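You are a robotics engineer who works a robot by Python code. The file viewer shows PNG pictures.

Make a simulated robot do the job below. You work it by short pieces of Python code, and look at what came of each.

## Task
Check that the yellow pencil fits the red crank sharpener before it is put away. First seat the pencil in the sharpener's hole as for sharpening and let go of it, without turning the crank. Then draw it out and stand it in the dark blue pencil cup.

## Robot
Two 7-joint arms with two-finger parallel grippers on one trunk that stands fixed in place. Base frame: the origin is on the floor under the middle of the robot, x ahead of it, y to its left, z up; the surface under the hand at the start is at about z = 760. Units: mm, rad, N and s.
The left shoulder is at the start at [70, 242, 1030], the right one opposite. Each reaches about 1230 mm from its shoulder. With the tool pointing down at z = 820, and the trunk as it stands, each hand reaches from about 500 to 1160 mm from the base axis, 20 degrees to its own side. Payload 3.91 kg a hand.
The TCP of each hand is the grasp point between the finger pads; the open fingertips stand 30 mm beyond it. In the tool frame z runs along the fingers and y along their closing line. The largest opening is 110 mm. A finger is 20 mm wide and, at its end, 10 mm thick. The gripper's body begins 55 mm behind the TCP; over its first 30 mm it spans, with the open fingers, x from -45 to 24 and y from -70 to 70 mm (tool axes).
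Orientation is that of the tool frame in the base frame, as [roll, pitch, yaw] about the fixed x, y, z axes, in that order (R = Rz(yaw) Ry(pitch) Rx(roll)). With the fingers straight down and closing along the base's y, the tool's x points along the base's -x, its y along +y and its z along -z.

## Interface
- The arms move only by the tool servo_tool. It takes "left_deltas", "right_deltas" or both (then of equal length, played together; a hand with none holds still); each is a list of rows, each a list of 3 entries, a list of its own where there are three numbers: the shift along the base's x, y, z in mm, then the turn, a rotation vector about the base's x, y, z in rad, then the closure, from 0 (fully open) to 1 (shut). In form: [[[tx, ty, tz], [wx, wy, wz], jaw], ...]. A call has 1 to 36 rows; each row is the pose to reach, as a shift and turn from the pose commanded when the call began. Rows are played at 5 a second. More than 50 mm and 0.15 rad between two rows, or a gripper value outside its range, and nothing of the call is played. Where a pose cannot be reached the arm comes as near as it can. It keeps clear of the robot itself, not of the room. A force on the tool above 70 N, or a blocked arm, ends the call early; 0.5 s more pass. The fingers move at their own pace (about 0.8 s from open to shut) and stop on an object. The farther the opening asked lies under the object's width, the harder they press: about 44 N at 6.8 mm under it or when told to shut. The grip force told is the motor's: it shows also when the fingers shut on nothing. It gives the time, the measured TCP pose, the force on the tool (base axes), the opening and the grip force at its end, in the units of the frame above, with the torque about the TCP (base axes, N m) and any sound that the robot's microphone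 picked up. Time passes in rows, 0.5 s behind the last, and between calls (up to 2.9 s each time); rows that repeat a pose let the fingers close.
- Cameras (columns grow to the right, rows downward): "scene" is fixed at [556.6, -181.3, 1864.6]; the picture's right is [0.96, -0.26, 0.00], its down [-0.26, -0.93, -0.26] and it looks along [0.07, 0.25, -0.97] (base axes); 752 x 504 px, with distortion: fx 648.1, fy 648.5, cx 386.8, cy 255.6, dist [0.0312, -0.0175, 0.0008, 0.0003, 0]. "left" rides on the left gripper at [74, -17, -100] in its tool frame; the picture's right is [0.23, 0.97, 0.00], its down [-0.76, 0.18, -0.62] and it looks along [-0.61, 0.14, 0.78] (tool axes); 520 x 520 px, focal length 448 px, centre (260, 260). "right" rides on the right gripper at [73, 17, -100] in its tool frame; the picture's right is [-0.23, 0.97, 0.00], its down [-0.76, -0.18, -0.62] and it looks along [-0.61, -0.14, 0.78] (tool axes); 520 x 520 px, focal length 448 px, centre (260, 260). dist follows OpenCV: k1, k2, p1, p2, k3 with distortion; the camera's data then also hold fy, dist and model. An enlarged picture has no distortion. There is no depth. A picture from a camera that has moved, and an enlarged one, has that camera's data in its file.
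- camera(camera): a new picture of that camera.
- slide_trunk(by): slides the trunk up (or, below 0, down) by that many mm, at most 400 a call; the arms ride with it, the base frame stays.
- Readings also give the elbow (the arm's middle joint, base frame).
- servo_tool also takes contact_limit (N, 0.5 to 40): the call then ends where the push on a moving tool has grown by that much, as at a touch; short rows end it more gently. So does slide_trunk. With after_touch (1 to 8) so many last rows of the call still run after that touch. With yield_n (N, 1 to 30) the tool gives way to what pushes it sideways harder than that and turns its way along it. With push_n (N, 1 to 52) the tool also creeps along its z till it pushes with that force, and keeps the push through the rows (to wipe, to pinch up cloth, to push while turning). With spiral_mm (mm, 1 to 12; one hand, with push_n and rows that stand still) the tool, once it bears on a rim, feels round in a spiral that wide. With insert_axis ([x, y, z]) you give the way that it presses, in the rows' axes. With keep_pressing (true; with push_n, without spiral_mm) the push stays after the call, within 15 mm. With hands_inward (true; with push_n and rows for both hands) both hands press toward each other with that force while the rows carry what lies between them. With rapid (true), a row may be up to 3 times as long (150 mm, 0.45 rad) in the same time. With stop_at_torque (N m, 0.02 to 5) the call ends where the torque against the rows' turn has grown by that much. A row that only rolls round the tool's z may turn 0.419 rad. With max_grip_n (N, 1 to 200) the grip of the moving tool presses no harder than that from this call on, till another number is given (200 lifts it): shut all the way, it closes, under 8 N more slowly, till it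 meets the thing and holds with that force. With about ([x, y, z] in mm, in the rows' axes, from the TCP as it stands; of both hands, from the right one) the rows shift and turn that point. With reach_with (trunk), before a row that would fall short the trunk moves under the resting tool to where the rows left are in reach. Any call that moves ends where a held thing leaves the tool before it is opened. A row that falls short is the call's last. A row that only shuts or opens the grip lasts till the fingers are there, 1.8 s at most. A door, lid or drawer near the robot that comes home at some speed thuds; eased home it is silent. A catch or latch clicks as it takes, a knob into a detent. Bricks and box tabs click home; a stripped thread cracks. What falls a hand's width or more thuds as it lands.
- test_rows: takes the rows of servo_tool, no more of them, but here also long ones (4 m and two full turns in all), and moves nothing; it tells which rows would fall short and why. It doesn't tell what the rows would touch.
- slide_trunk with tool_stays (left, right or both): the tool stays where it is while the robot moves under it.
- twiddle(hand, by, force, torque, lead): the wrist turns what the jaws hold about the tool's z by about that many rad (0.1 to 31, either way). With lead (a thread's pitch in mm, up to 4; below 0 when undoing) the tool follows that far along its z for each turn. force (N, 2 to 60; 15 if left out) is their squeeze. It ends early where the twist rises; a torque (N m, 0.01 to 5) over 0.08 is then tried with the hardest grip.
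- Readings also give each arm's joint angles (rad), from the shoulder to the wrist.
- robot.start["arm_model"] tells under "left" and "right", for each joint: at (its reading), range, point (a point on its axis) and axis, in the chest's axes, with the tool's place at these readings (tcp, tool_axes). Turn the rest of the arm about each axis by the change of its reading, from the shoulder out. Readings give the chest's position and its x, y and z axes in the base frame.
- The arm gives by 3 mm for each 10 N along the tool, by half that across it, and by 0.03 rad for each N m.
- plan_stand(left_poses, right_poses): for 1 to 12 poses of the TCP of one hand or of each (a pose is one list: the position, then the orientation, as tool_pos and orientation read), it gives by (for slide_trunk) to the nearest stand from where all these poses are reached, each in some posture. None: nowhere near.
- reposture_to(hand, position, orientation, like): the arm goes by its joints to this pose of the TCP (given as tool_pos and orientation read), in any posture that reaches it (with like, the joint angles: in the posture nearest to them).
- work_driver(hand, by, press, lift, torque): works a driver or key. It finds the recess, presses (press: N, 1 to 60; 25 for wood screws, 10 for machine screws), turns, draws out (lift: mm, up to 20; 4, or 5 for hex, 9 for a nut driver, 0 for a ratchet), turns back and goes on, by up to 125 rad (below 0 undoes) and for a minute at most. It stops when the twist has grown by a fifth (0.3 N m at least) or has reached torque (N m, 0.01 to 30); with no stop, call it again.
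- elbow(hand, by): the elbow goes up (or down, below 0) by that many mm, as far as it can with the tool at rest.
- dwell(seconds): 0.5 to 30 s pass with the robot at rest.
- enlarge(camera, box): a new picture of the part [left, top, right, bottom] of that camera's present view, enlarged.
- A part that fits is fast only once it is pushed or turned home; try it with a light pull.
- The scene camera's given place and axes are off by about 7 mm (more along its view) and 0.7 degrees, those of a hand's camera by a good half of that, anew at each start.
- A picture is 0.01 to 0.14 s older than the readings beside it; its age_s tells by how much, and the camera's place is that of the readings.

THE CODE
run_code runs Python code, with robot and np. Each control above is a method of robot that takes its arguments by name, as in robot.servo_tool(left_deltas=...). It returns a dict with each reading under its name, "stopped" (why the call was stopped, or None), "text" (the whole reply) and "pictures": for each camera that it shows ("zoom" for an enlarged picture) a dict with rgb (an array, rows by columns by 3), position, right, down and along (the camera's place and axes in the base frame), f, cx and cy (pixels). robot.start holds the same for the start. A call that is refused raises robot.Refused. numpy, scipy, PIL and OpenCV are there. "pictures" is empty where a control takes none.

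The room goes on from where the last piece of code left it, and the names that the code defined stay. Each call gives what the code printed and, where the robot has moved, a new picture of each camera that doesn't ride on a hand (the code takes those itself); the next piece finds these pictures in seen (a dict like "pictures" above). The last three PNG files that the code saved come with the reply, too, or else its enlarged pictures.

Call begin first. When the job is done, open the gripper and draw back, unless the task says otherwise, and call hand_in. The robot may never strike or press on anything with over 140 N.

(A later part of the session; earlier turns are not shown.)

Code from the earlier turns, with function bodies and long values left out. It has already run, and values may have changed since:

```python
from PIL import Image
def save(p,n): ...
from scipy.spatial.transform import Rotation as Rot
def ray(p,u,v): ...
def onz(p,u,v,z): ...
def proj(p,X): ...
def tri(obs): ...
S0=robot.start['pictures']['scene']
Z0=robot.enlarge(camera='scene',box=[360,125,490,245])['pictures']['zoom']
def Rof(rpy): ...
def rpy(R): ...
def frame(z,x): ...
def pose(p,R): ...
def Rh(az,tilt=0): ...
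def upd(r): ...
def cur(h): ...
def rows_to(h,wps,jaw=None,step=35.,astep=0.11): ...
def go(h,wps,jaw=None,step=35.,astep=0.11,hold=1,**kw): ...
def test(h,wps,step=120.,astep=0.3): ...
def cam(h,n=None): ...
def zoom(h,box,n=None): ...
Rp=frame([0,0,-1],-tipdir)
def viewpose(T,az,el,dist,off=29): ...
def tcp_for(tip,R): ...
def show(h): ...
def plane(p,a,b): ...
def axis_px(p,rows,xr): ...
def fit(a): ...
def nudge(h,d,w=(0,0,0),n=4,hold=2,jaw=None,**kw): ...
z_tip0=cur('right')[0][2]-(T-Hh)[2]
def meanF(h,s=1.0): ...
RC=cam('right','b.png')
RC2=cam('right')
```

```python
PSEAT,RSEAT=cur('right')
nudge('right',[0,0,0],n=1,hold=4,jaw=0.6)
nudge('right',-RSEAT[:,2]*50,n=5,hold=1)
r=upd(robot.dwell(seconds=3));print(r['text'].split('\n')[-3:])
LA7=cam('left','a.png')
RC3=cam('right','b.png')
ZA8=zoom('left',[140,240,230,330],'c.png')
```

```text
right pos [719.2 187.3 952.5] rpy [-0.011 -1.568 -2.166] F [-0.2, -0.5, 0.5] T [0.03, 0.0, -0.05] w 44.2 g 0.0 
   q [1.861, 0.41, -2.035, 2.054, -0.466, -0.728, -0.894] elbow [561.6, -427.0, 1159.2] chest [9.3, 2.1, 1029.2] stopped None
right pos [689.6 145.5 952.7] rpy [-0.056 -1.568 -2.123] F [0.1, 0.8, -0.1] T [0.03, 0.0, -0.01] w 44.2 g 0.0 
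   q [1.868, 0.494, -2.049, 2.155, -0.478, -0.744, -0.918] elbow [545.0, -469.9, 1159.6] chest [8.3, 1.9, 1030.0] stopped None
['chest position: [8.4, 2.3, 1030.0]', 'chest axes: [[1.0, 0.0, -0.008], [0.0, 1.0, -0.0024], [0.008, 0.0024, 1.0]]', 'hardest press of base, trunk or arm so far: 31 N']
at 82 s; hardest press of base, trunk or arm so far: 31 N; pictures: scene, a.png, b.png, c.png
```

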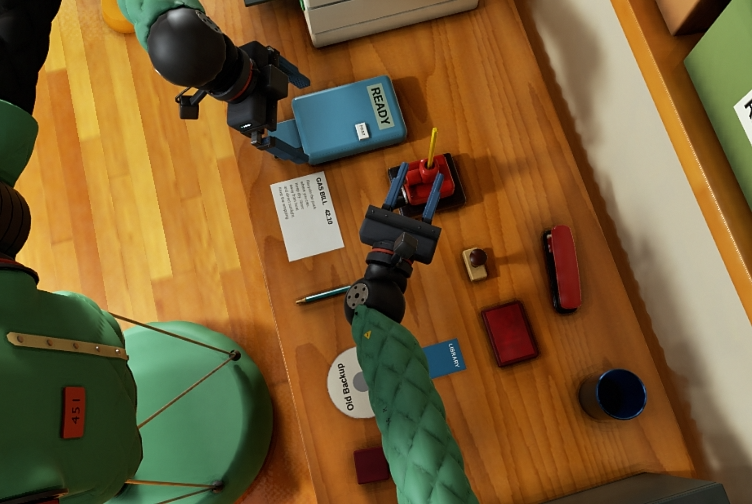

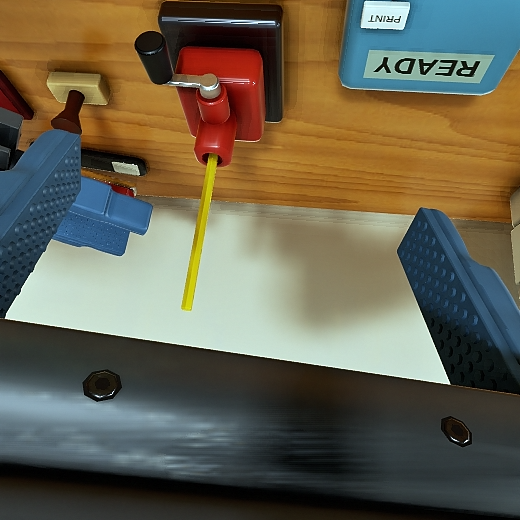

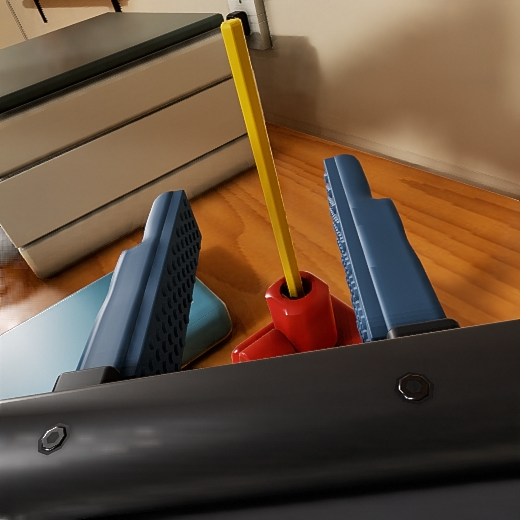

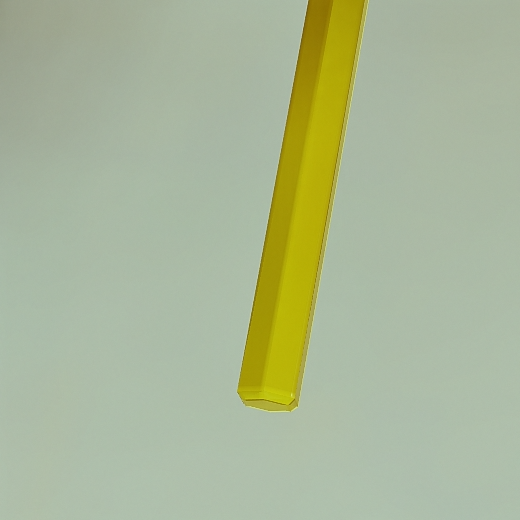

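```python
print('top',tri([(ZA8,268,404),(RC3,231,23)]),'mouth',tri([(LA7,212,159),(RC3,296,289)]))
p,R=cur('right')
wp=[(p-R[:,2]*30+[0,0,20],None),([700,20,1080],Rh(55)),([680,-70,1090],Rp),([520,-170,1060],Rp)]
test('right',wp)
def Rl(az,tilt):
    a=np.radians(az);t=np.radians(tilt)
    return frame([np.cos(a)*np.cos(t),np.sin(a)*np.cos(t),-np.sin(t)],[-np.cos(a)*np.sin(t),-np.sin(a)*np.sin(t),-np.cos(t)])
RG=Rl(-30,40);RCUP=Rl(-45,40)
test('left',[(np.array([733,204,965])-RG[:,2]*70,RG),([733,204,965],RG),([733,204,1060],RG),([912,-224,1040],RCUP),([912,-224,900],RCUP)])
```

```text
top (array([732.27 , 206.253, 998.215]), [2.23, 2.23]) mouth (array([731.11 , 204.184, 871.999]), [1.83, 1.83])
15 every row is in reach
10 every row is in reach
at 82 s; hardest press of base, trunk or arm so far: 31 N; pictures: scene
```

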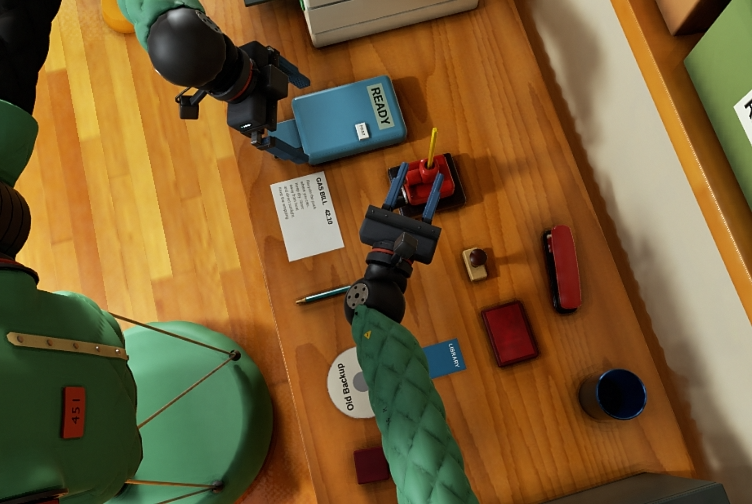

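```python
go('right',wp[:2],step=25)
go('right',wp[2:3],astep=0.09)
go('right',wp[3:],step=25)
```

```text
right pos [ 702.4   18.2 1079.1] rpy [-0.213 -1.568 -1.965] F [-0.5, 0.1, -0.6] T [0.02, 0.03, -0.02] w 44.2 g 0.2 
   q [2.091, 0.77, -2.049, 2.22, -0.424, -0.468, -0.857] elbow [437.0, -596.4, 1220.2] chest [7.2, 1.0, 1030.0] stopped None
right pos [ 678.2  -66.8 1089.8] rpy [ 3.141 -0.004 -1.667] F [0.1, 0.0, -1.1] T [0.0, 0.03, 0.0] w 44.2 g 0.1 
   q [2.381, 0.539, -2.086, 1.881, 2.208, -1.363, -0.384] elbow [414.0, -492.5, 1364.9] chest [8.4, 2.1, 1030.1] stopped None
right pos [ 521.1 -170.4 1061.2] rpy [-3.141  0.004 -1.667] F [-0.2, -0.3, -0.9] T [0.0, -0.03, -0.01] w 44.2 g 0.1 
   q [2.532, 0.833, -2.136, 2.285, 2.164, -1.358, -0.269] elbow [306.6, -621.3, 1338.4] chest [7.0, 0.8, 1029.2] stopped None
at 93 s; hardest press of base, trunk or arm so far: 31 N; pictures: scene
```

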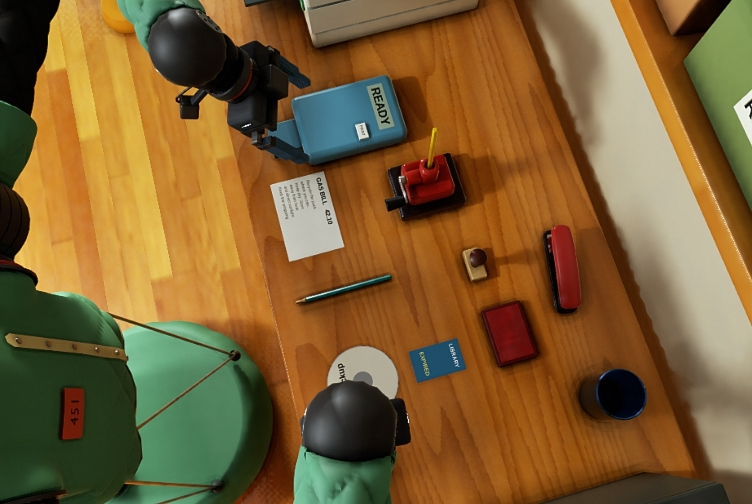

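```python
S1=seen['scene']
print('box foot',onz(S1,314,47,760),onz(S1,478,12,760), 'tray',onz(S1,246,4,800))
print('box foot RC3',onz(RC3,40,278,760),onz(RC3,255,167,760))
c=onz(RC3,255,167,760)
o,d=ray(RC3,222,14);t=np.linalg.norm(c[:2]-o[:2])/np.linalg.norm(d[:2]);print('top',o+d*t)
r=upd(robot.elbow(hand='left',by=160));show('left')
PEN=np.array([732.3,205.3,968])
go('left',[(PEN-RG[:,2]*85,RG)],jaw=0.6,step=20,hold=3)
LG=cam('left','a.png')
```

```text
box foot [610.21  543.208 760.   ] [937.679 533.056 760.   ] tray [506.222 639.629 800.   ]
box foot RC3 [605.098 549.958 760.   ] [901.668 541.296 760.   ]
top [908.316 537.763 944.695]
left pos [ 539.8  274.8 1027.3] rpy [-3.138  0.545  2.879] F [0.5, 0.6, -0.8] T [0.0, 0.01, -0.04] w 110.1 g 0.1 
   q [2.585, 1.223, -2.232, 2.491, 1.552, -1.194, 0.983] elbow [202.4, 739.5, 1199.9] chest [6.6, 1.4, 1031.3] stopped None
left pos [ 675.4  236.8 1021.9] rpy [3.138 0.872 2.618] F [-0.3, 1.2, 1.1] T [-0.01, -0.01, 0.01] w 43.6 g 0.1 
   q [2.323, 1.152, -2.149, 2.309, 1.26, -0.771, 0.819] elbow [263.6, 725.8, 1184.0] chest [7.1, 1.0, 1030.8] stopped None
at 99 s; hardest press of base, trunk or arm so far: 31 N; pictures: scene, a.png
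```

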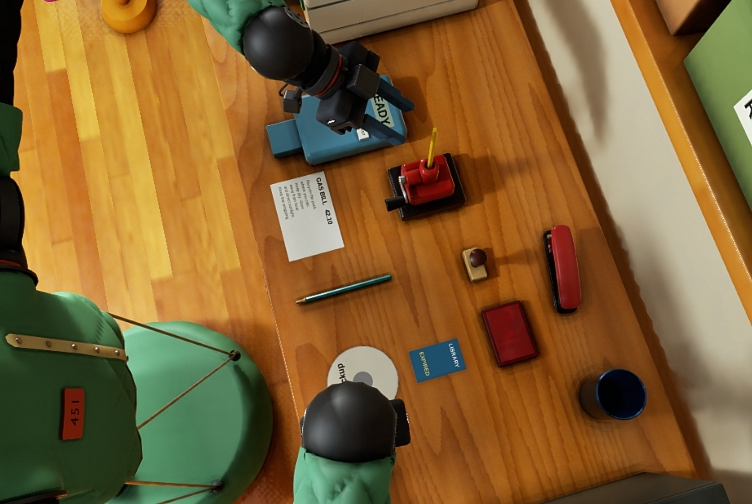

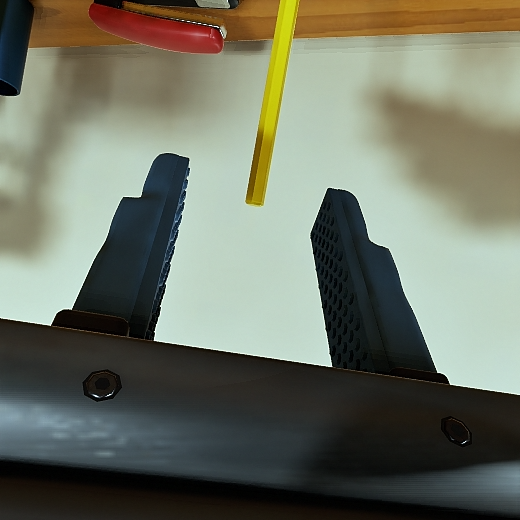

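```python
p,R=cur('left')
for y in (-21.8,21.8): print(proj(LG,p+R@np.array([10,y,30])))
print(tri([(ZA8,268,404),(LG,255,202)]),proj(LG,[732.3,206,998]))
go('left',[(PEN-RG[:,2]*8,RG)],step=12,hold=3)
LG2=cam('left','a.png')
p,R=cur('left')
print(proj(LG2,[732.3,206,998]),proj(LG2,p+R[:,2]*8))
```

```text
[202.335 154.041]
[335.568 182.496]
(array([738.517, 204.484, 998.11 ]), [0.91, 0.91]) [253.432 200.936]
left pos [727.  211.3 974.8] rpy [3.137 0.872 2.618] F [-0.2, -0.3, -0.9] T [0.02, 0.0, 0.0] w 43.6 g 0.1 
   q [2.203, 1.045, -2.152, 2.222, 1.127, -0.698, 0.915] elbow [325.1, 696.4, 1188.3] chest [7.7, 1.4, 1028.8] stopped None
[238.576 328.085] [262.21  234.179]
at 101 s; hardest press of base, trunk or arm so far: 31 N; pictures: scene, a.png
```

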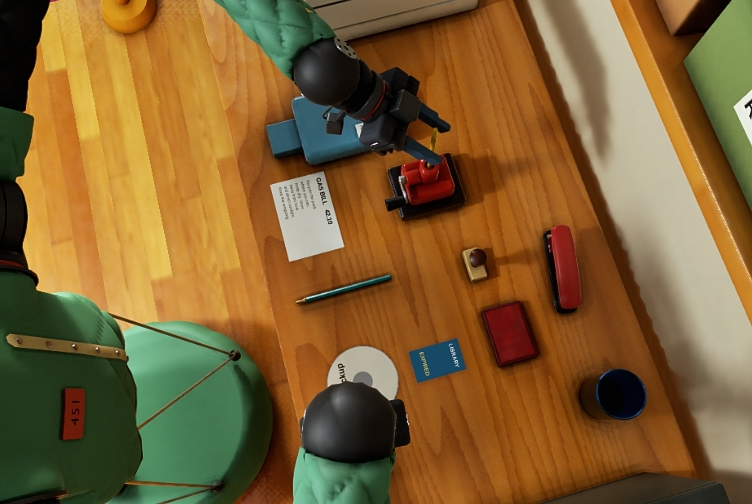

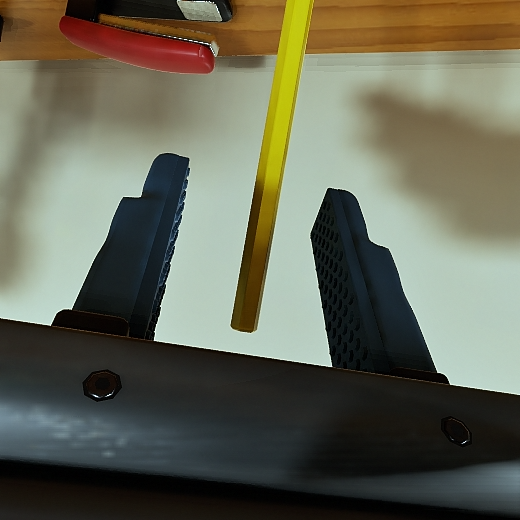

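```python
nudge('left',RG[:,1]*1.8+RG[:,2]*2,n=1,hold=4,jaw=0.82)
LG3=cam('left','a.png')
ZG=zoom('left',[180,130,340,290],'b.png')
ZS=zoom('scene',[385,95,475,185],'c.png')
```

```text
left pos [728.  210.2 973.3] rpy [3.138 0.871 2.621] F [0.0, -0.4, 0.9] T [-0.01, 0.0, 0.02] w 19.8 g 0.0 
   q [2.199, 1.044, -2.152, 2.22, 1.126, -0.696, 0.916] elbow [325.4, 692.4, 1191.2] chest [7.9, 1.3, 1028.8] stopped None
at 102 s; hardest press of base, trunk or arm so far: 31 N; pictures: scene, a.png, b.png, c.png
```

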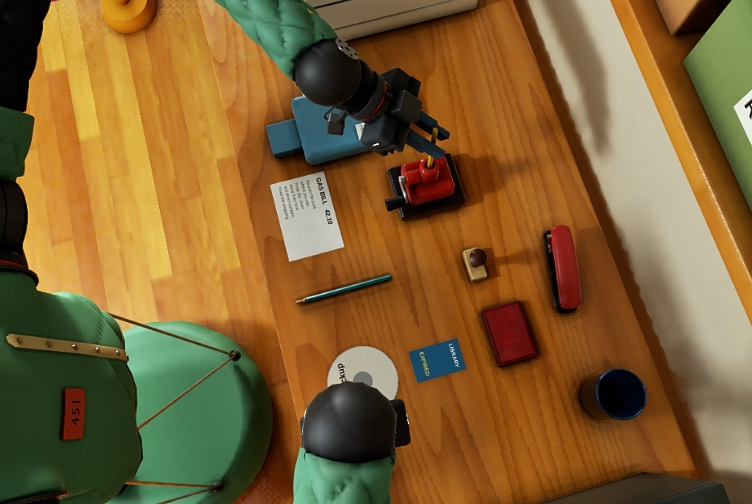

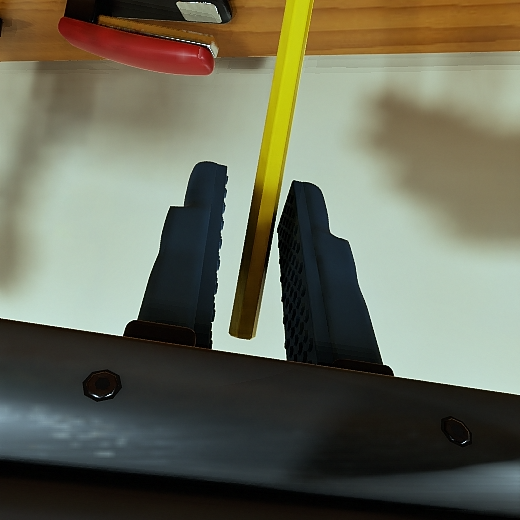

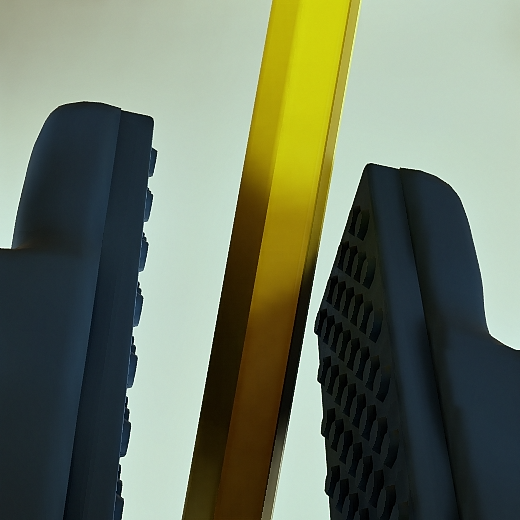

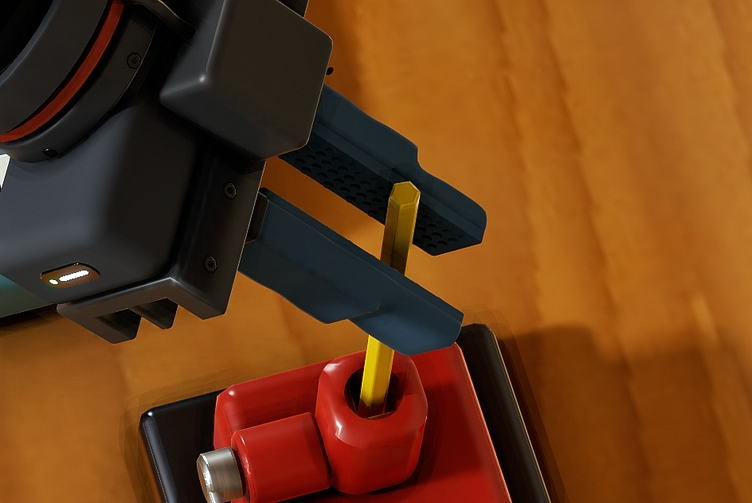

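```python
nudge('left',RG[:,1]*1.3,n=1,hold=2)
meanF('left',0.6)
nudge('left',[0,0,0],n=1,hold=7,jaw=1.0,max_grip_n=15)
meanF('left',0.8)
LG4=cam('left','a.png')
ZS=zoom('scene',[360,110,490,240],'b.png')
```

```text
left pos [729.6 210.9 972.6] rpy [3.138 0.871 2.62 ] F [-0.6, -0.1, 0.2] T [-0.03, 0.01, -0.03] w 19.8 g 0.0 
   q [2.213, 1.038, -2.168, 2.217, 1.129, -0.686, 0.918] elbow [324.8, 692.6, 1191.9] chest [8.4, 0.4, 1028.9] stopped None
mean [-0.02, 0.11, -0.08] T [-0.02, -0.03, -0.05] pos [729.6, 210.9, 972.4]
left pos [729.8 212.5 971.9] rpy [-3.139  0.868  2.624] F [0.6, -0.2, 0.6] T [0.04, 0.01, 0.01] w 6.5 g 36.0 
   q [2.213, 1.04, -2.168, 2.215, 1.138, -0.684, 0.911] elbow [327.3, 692.3, 1191.4] chest [8.5, 0.4, 1028.9] stopped None
mean [0.26, 0.08, 0.0] T [-0.03, 0.0, -0.02] pos [729.8, 212.5, 971.9]
at 107 s; hardest press of base, trunk or arm so far: 31 N; pictures: scene, a.png, b.png
```

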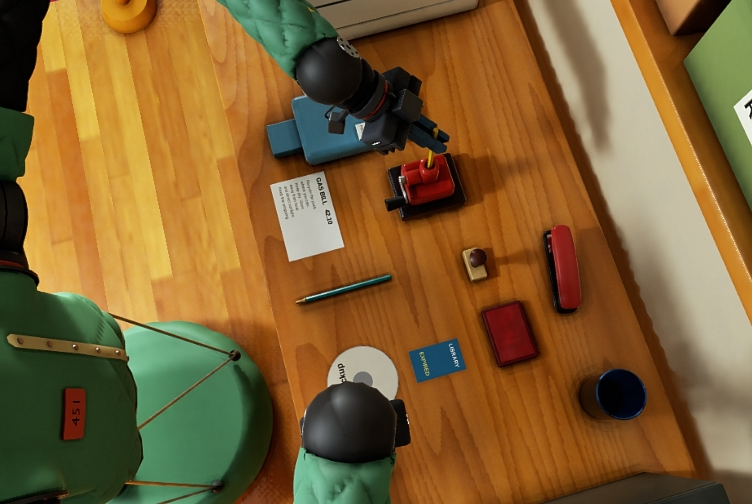

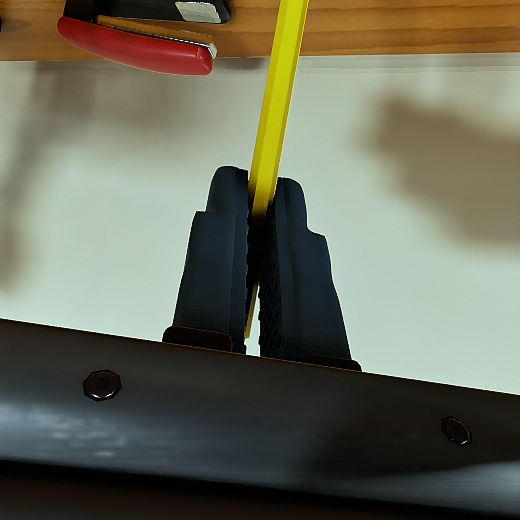

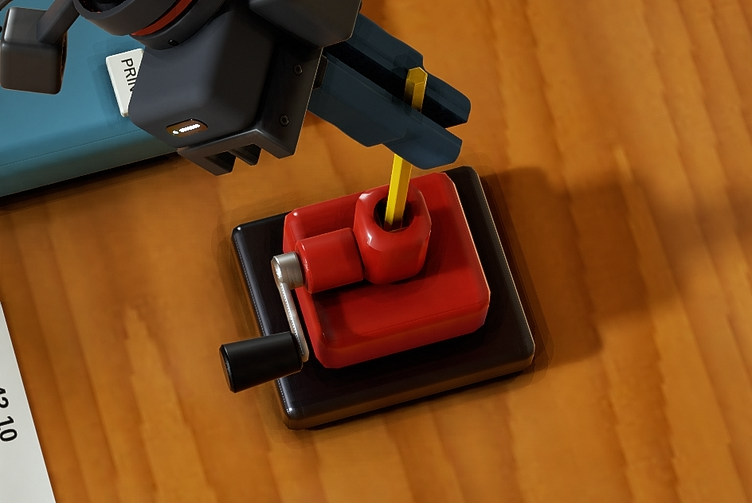

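```python
PG,RG2=cur('left')
TIPL=RG2.T@(np.array([735,208,826])-PG);print(TIPL)
r=nudge('left',[0,0,62],n=20,hold=1,contact_limit=6)
LG5=cam('left','a.png')
ZS=zoom('scene',[360,90,500,240],'b.png')
```

```text
[106.967  -1.08   99.453]
left pos [ 730.2  213.2 1033.4] rpy [-3.139  0.868  2.624] F [0.9, 0.3, -0.7] T [-0.02, 0.01, -0.01] w 6.5 g 35.9 
   q [2.288, 1.038, -2.129, 2.19, 1.299, -0.73, 0.813] elbow [308.5, 694.1, 1214.6] chest [7.0, 0.1, 1029.2] stopped None
at 112 s; hardest press of base, trunk or arm so far: 31 N; pictures: scene, a.png, b.png
```

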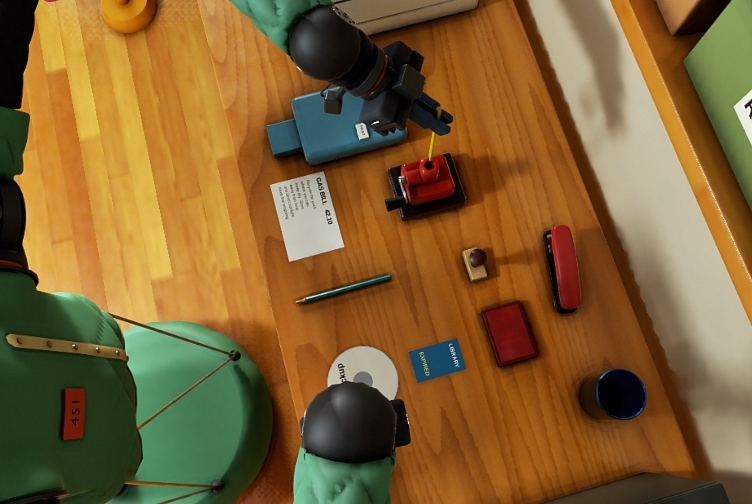

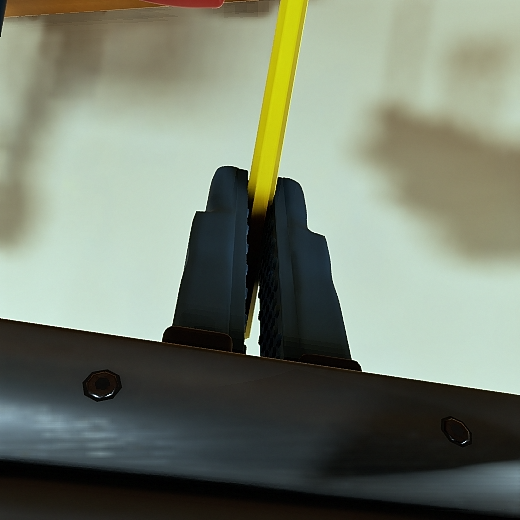

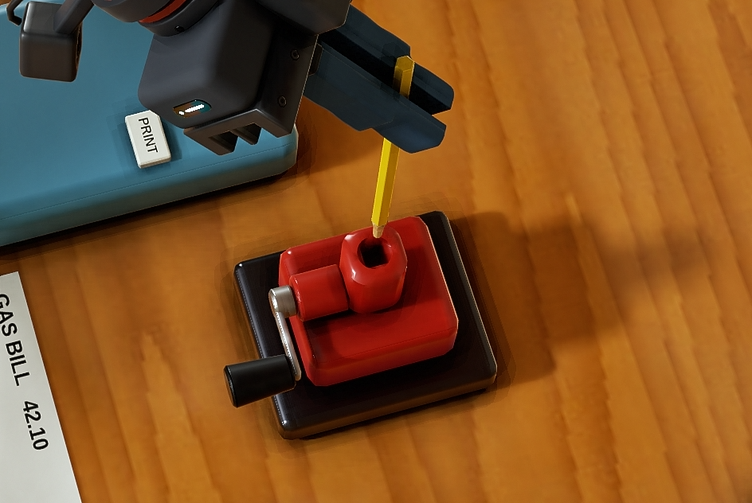

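```python
CUP=np.array([912,-223,856.])
def ltcp(tip,R): return np.array(tip,float)-R@TIPL
go('left',[(ltcp([735,208,910],RG),RG),(ltcp([830,-30,910],RCUP),RCUP)],step=22)
go('left',[(ltcp(CUP+[0,0,25],RCUP),RCUP)],step=20,hold=3)
LG6=cam('left','a.png')
ZS=zoom('scene',[540,300,720,450],'b.png')
p,R=cur('left');print(p+R@TIPL,proj(ZS,p+R@TIPL),proj(ZS,CUP))
```

```text
left pos [ 826.   -25.  1056.8] rpy [3.136 0.879 2.353] F [-0.6, 0.8, 0.5] T [-0.04, 0.01, -0.02] w 6.5 g 36.4 
   q [2.15, 0.578, -2.005, 1.866, 1.484, -0.567, 0.675] elbow [470.4, 510.8, 1275.9] chest [9.1, -0.4, 1029.6] stopped None
left pos [ 904.9 -218.4 1026.8] rpy [3.138 0.873 2.35 ] F [-0.5, 0.1, -0.7] T [0.01, 0.0, -0.01] w 6.5 g 36.1 
   q [2.026, 0.208, -1.963, 1.494, 1.515, -0.559, 0.689] elbow [557.9, 318.5, 1253.1] chest [9.8, -2.7, 1029.0] stopped None
[ 909.642 -224.229  880.931] [359.374 316.794] [343.87 315.69]
at 119 s; hardest press of base, trunk or arm so far: 31 N; pictures: scene, a.png, b.png
```

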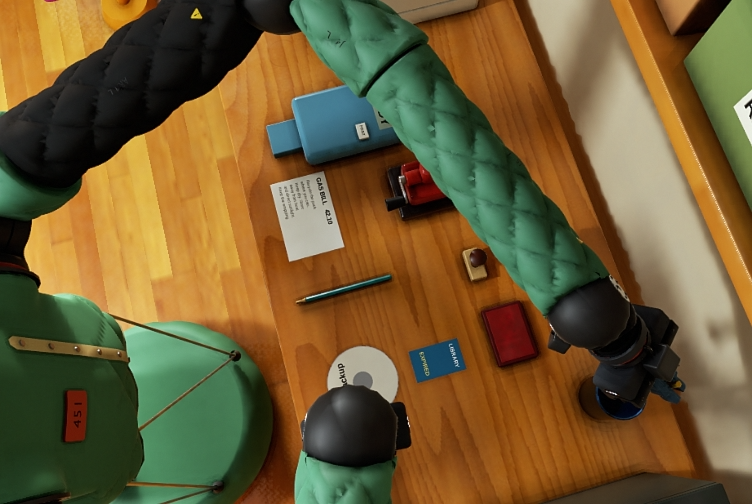

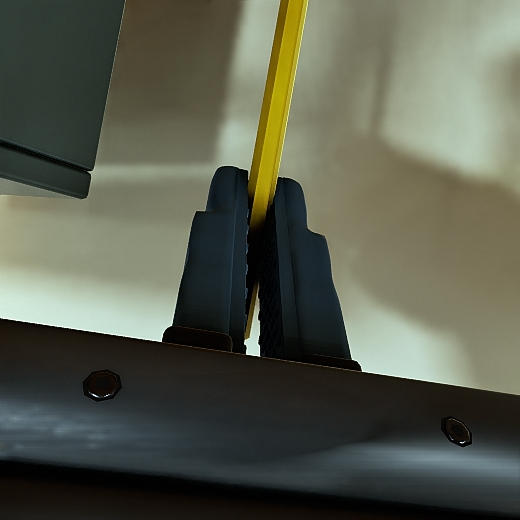

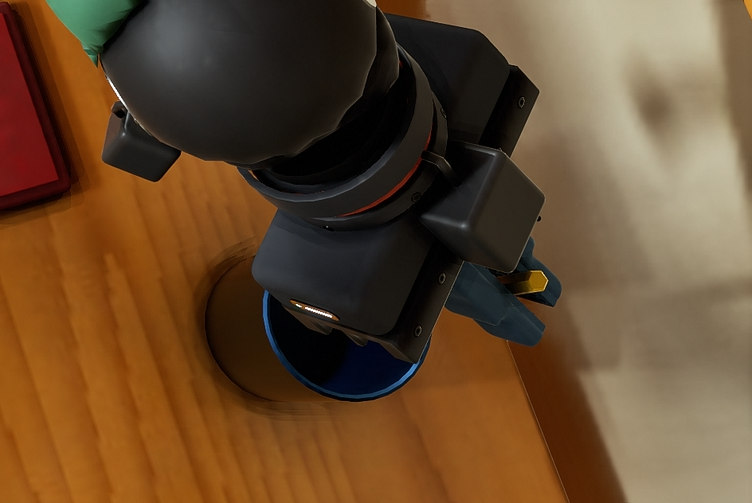

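```python
RV=Rl(-8,62)
test('right',[([570,-180,1050],RV)])
go('right',[([570,-180,1050],RV)],jaw=0.0,astep=0.1,hold=2)
RC5=cam('right','a.png')
u,v=proj(RC5,CUP+[0,0,20]);print(u,v)
ZR=zoom('right',[u-90,v-100,u+90,v+80],'b.png')
p,R=cur('left');print(proj(ZR,p+R@TIPL),proj(ZR,CUP))
```

```text
6 every row is in reach
right pos [ 570.9 -178.4 1050.9] rpy [-3.138  0.489  3.009] F [-0.3, 0.3, 0.3] T [-0.01, 0.02, -0.01] w 109.8 g 0.0 
   q [2.508, 0.845, -2.112, 2.389, 1.62, -1.295, 1.578] elbow [309.9, -626.8, 1329.8] chest [8.9, -3.2, 1030.2] stopped None
307.70596656111326 231.29191001313748
[265.043 303.404] [254.638 245.457]
at 124 s; hardest press of base, trunk or arm so far: 31 N; pictures: scene, a.png, b.png
```

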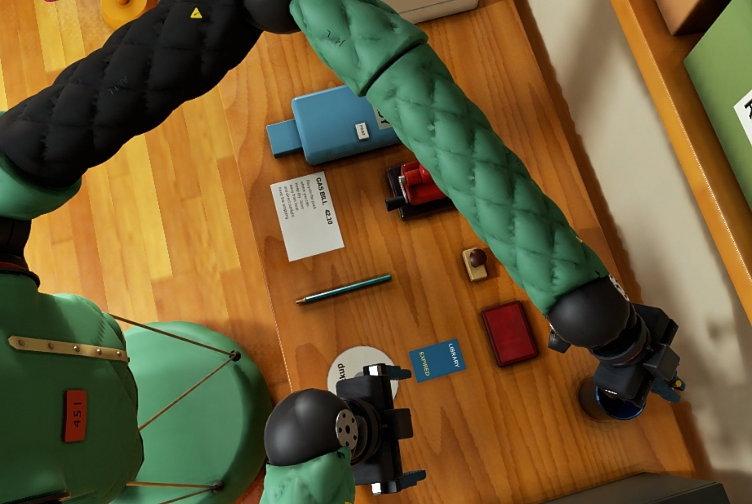

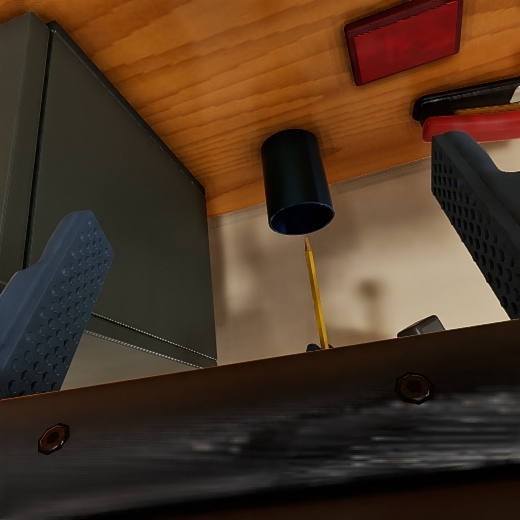

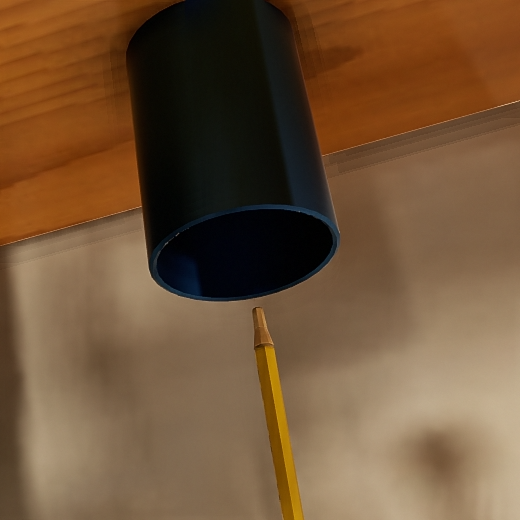

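```python
p,R=cur('left');tp=p+R@TIPL
r=nudge('left',[1,0,782-tp[2]],n=20,hold=1,contact_limit=4)
if r['stopped'] is None:
    p,R=cur('left')
    Rn=Rl(-45,29)
    w=Rot.from_matrix(Rn@R.T).as_rotvec()
    r=nudge('left',[0,0,0],w,n=8,hold=1,about=(R@TIPL).tolist(),contact_limit=3)
p,R=cur('left');print('tip',p+R@TIPL)
RC6=cam('right','a.png')
ZR=zoom('right',[u-90,v-100,u+90,v+80],'b.png')
```

```text
left pos [ 907.7 -216.3  926.1] rpy [3.137 0.875 2.351] F [-0.8, 0.2, 0.5] T [0.0, -0.02, 0.03] w 6.5 g 36.2 
   q [1.937, 0.194, -2.03, 1.518, 1.297, -0.483, 0.862] elbow [579.4, 313.6, 1209.8] chest [9.5, -2.8, 1030.3] stopped None
left pos [ 890.7 -196.1  922. ] rpy [-3.132  1.061  2.364] F [-0.4, 0.9, 0.0] T [0.0, 0.02, 0.01] w 6.5 g 36.3 
   q [1.815, 0.311, -1.901, 1.642, 0.801, -0.501, 1.173] elbow [580.4, 374.6, 1145.5] chest [9.0, -2.4, 1028.8] stopped None
tip [ 913.925 -221.819  780.108]
at 131 s; hardest press of base, trunk or arm so far: 31 N; pictures: scene, a.png, b.png
```

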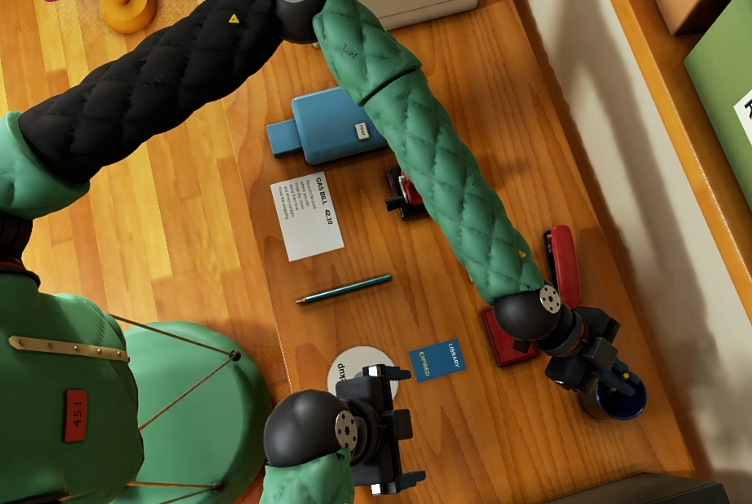

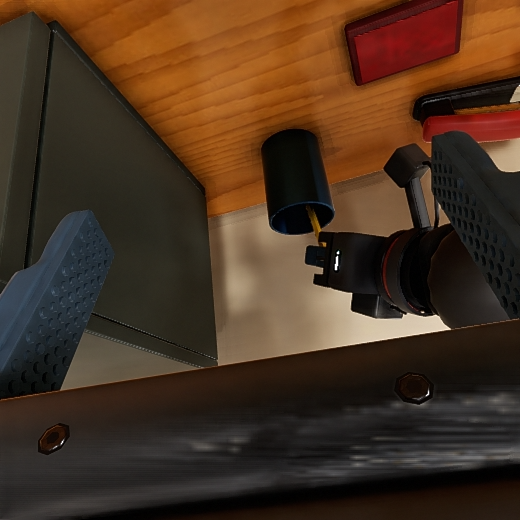

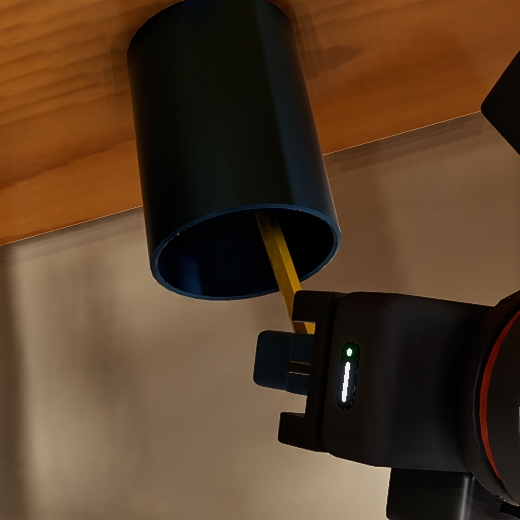

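```python
r=nudge('left',[0,0,-24],n=16,hold=1,contact_limit=2.5)
meanF('left',0.6)
p,R=cur('left');print('tip',p+R@TIPL)
ZR=zoom('right',[u-90,v-100,u+90,v+80],'b.png')
```

```text
left pos [ 890.2 -196.3  905.8] rpy [-3.132  1.061  2.364] F [-0.4, 0.1, 0.7] T [-0.03, 0.0, 0.01] w 6.5 g 36.4 
   q [1.789, 0.309, -1.899, 1.642, 0.761, -0.503, 1.192] elbow [586.0, 376.2, 1134.4] chest [10.1, -3.2, 1030.0] stopped stopped in row 13 (left hand): the force on the tool changed by as much as was asked; the commanded pose now lies on the row's line, as far along as the tool got
mean [0.47, 0.03, 0.25] T [0.03, 0.01, -0.01] pos [890.2, -196.2, 906.0]
tip [ 913.425 -221.919  764.108]
at 134 s; hardest press of base, trunk or arm so far: 31 N; pictures: scene, b.png
```

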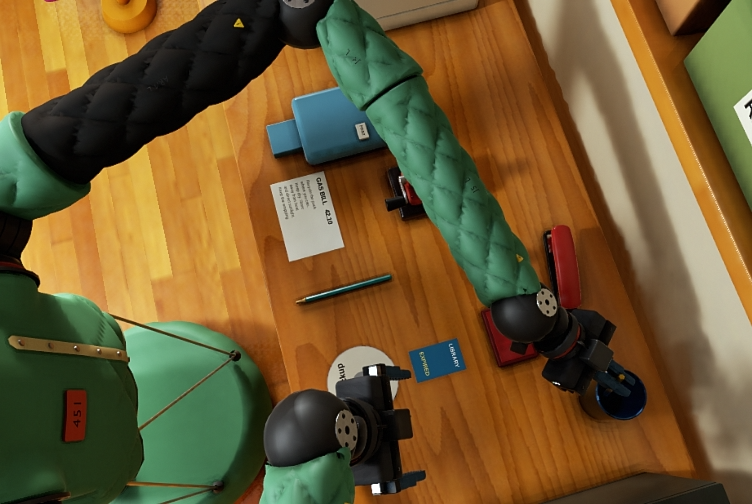

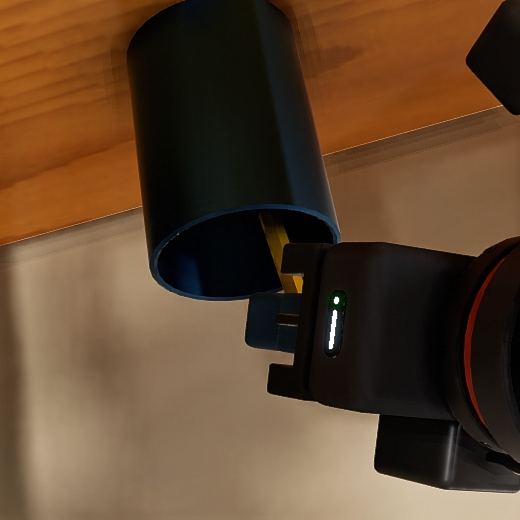

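```python
nudge('left',[0,0,0],n=1,hold=2,jaw=0.88)
nudge('left',[0,0,0],n=1,hold=4,jaw=0.5)
LG7=cam('left','a.png')
p,R=cur('left')
nudge('left',-R[:,2]*75,n=8,hold=1)
ZR=zoom('right',[u-90,v-100,u+90,v+80],'b.png')
LG8=cam('left','c.png')
```

```text
left pos [ 890.  -196.2  905.8] rpy [-3.133  1.057  2.363] F [0.5, -0.1, 0.2] T [-0.02, 0.0, -0.03] w 13.5 g 0.1 
   q [1.789, 0.309, -1.901, 1.642, 0.764, -0.503, 1.19] elbow [586.0, 376.2, 1134.4] chest [10.0, -3.2, 1030.1] stopped None
left pos [ 889.7 -196.4  905.5] rpy [-3.133  1.056  2.36 ] F [-0.1, 0.0, -1.1] T [0.02, -0.01, 0.01] w 54.8 g 0.1 
   q [1.791, 0.309, -1.902, 1.642, 0.768, -0.503, 1.189] elbow [587.1, 372.4, 1134.4] chest [10.0, -3.2, 1030.1] stopped None
left pos [ 842.9 -150.7  943.4] rpy [-3.133  1.056  2.36 ] F [0.7, 0.5, -0.7] T [0.04, -0.01, 0.0] w 54.8 g 0.0 
   q [1.852, 0.419, -1.885, 1.805, 0.787, -0.559, 1.196] elbow [560.1, 427.8, 1159.9] chest [9.1, -2.0, 1027.5] stopped None
at 139 s; hardest press of base, trunk or arm so far: 31 N; pictures: scene, a.png, b.png, c.png
```

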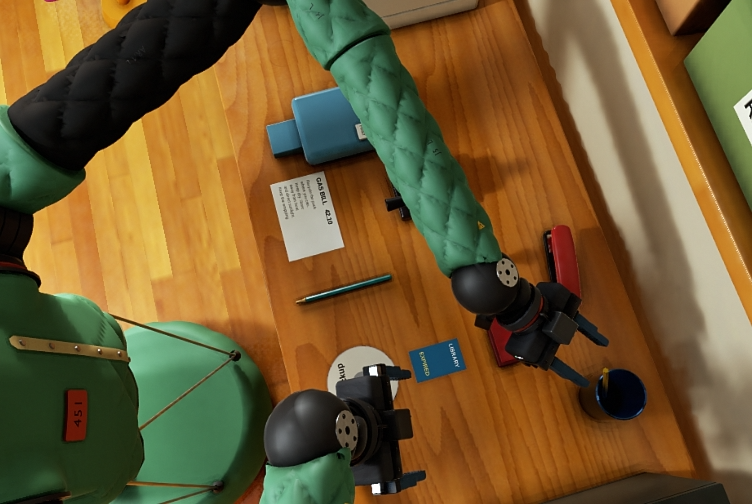

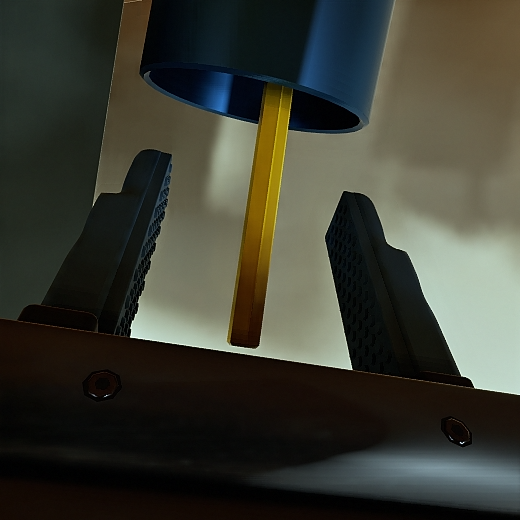

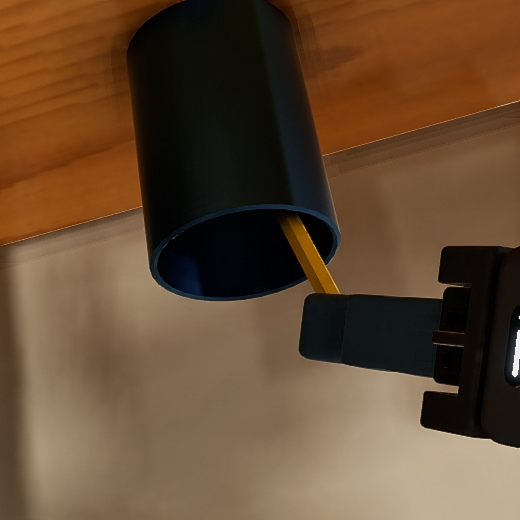

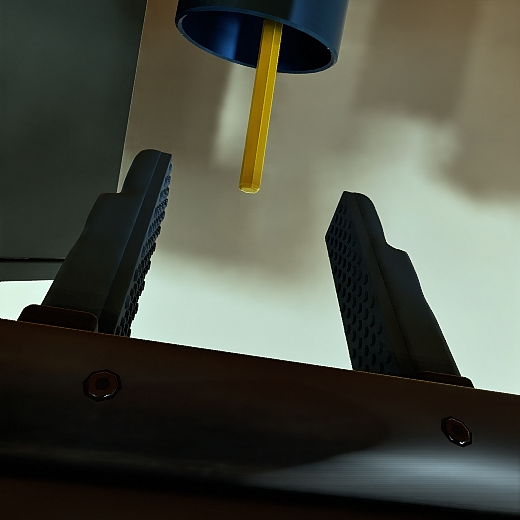

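```python
go('left',[([790,-80,1050],None),([660,300,1110],Rl(-20,60))],jaw=0.0,step=25)
r=upd(robot.dwell(seconds=3));show('left');show('right')
ZR=zoom('right',[u-90,v-100,u+90,v+110],'a.png')
Zend=zoom('scene',[360,125,490,245])
Image.fromarray(np.hstack([Z0['rgb'],Zend['rgb']]).astype(np.uint8)).save('b.png')
Send=cam('scene')
Image.fromarray(((S0['rgb'].astype(float)+Send['rgb'])/2).astype(np.uint8)).resize((1128,756)).save('c.png')
```

```text
left pos [ 657.6  299.9 1109. ] rpy [-3.137  0.526  2.794] F [-0.1, 0.6, 0.5] T [0.0, -0.01, 0.03] w 109.7 g 0.1 
   q [2.496, 1.126, -2.11, 2.162, 1.735, -1.197, 0.648] elbow [243.0, 715.7, 1228.6] chest [7.7, 1.5, 1029.9] stopped None
left pos [ 658.3  301.4 1108.8] rpy [-3.136  0.529  2.794] F [-0.1, -0.6, 0.7] T [-0.02, 0.0, -0.01] w 109.7 g 0.1 
   q [2.512, 1.122, -2.131, 2.162, 1.738, -1.189, 0.644] elbow [239.8, 717.7, 1231.1] chest [6.3, 0.1, 1030.4] stopped None
right pos [ 570.2 -177.7 1051.2] rpy [-3.137  0.489  3.009] F [0.1, -0.4, -0.6] T [0.02, 0.0, -0.02] w 109.8 g 0.1 
   q [2.503, 0.85, -2.114, 2.389, 1.616, -1.293, 1.573] elbow [312.3, -627.3, 1328.0] chest [6.3, 0.1, 1030.4] stopped None
at 147 s; hardest press of base, trunk or arm so far: 31 N; pictures: scene, a.png, b.png, c.png
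```

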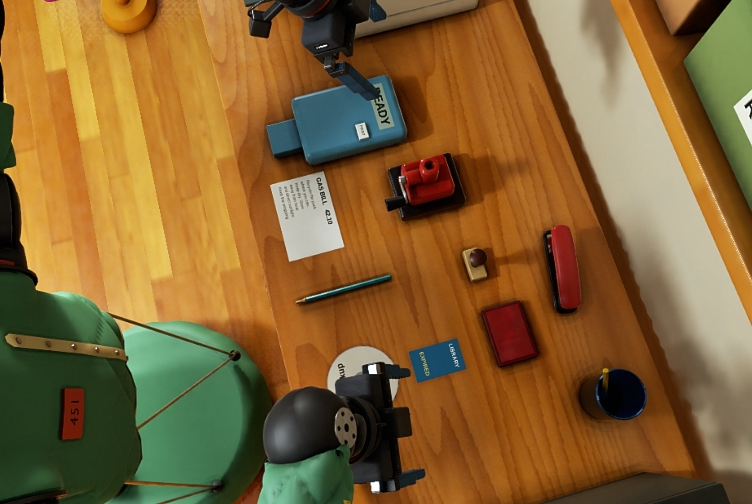

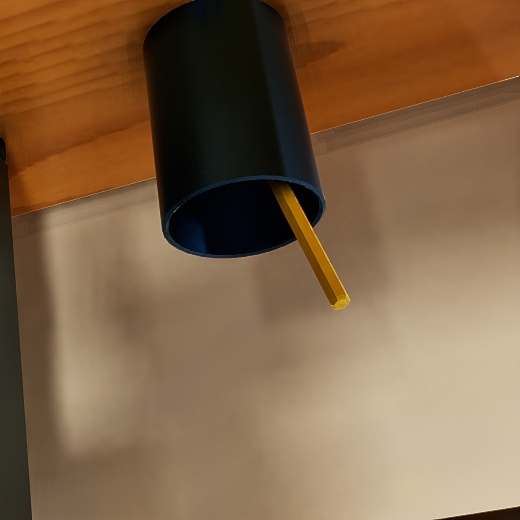

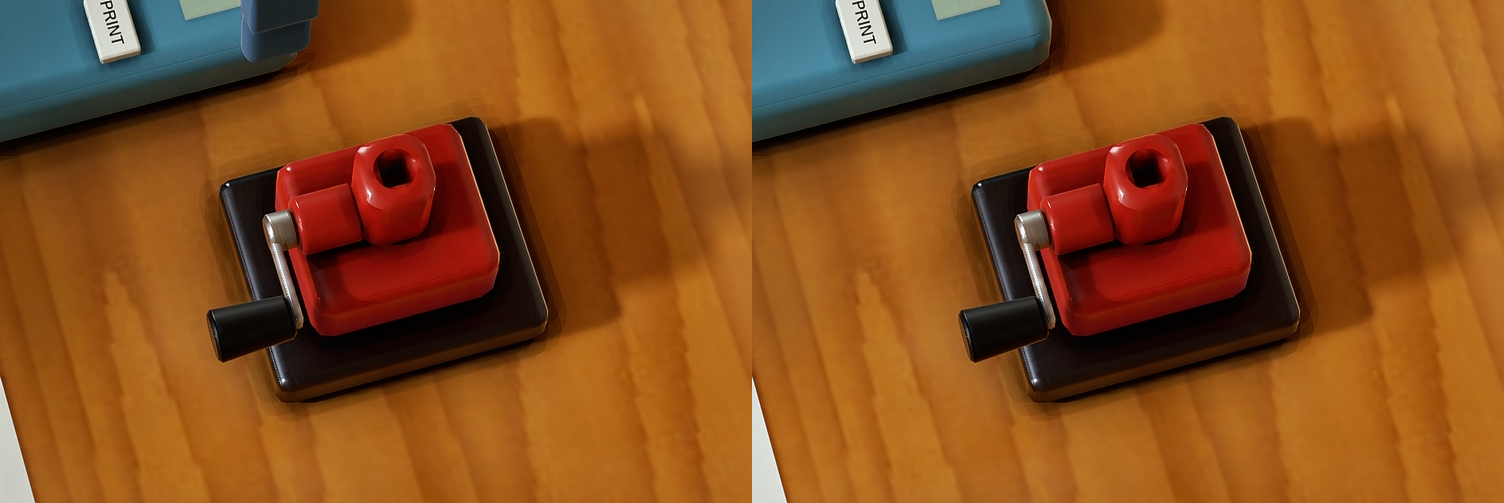

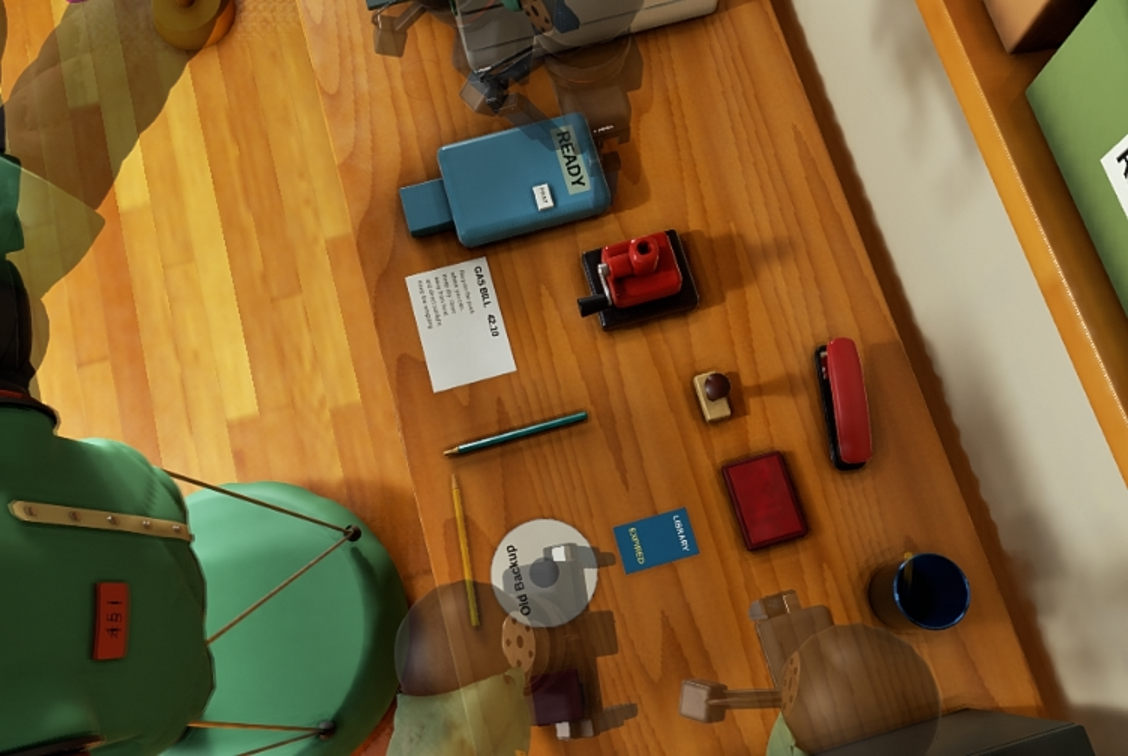

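Request:
hand_in()

```text
Handed in.
```

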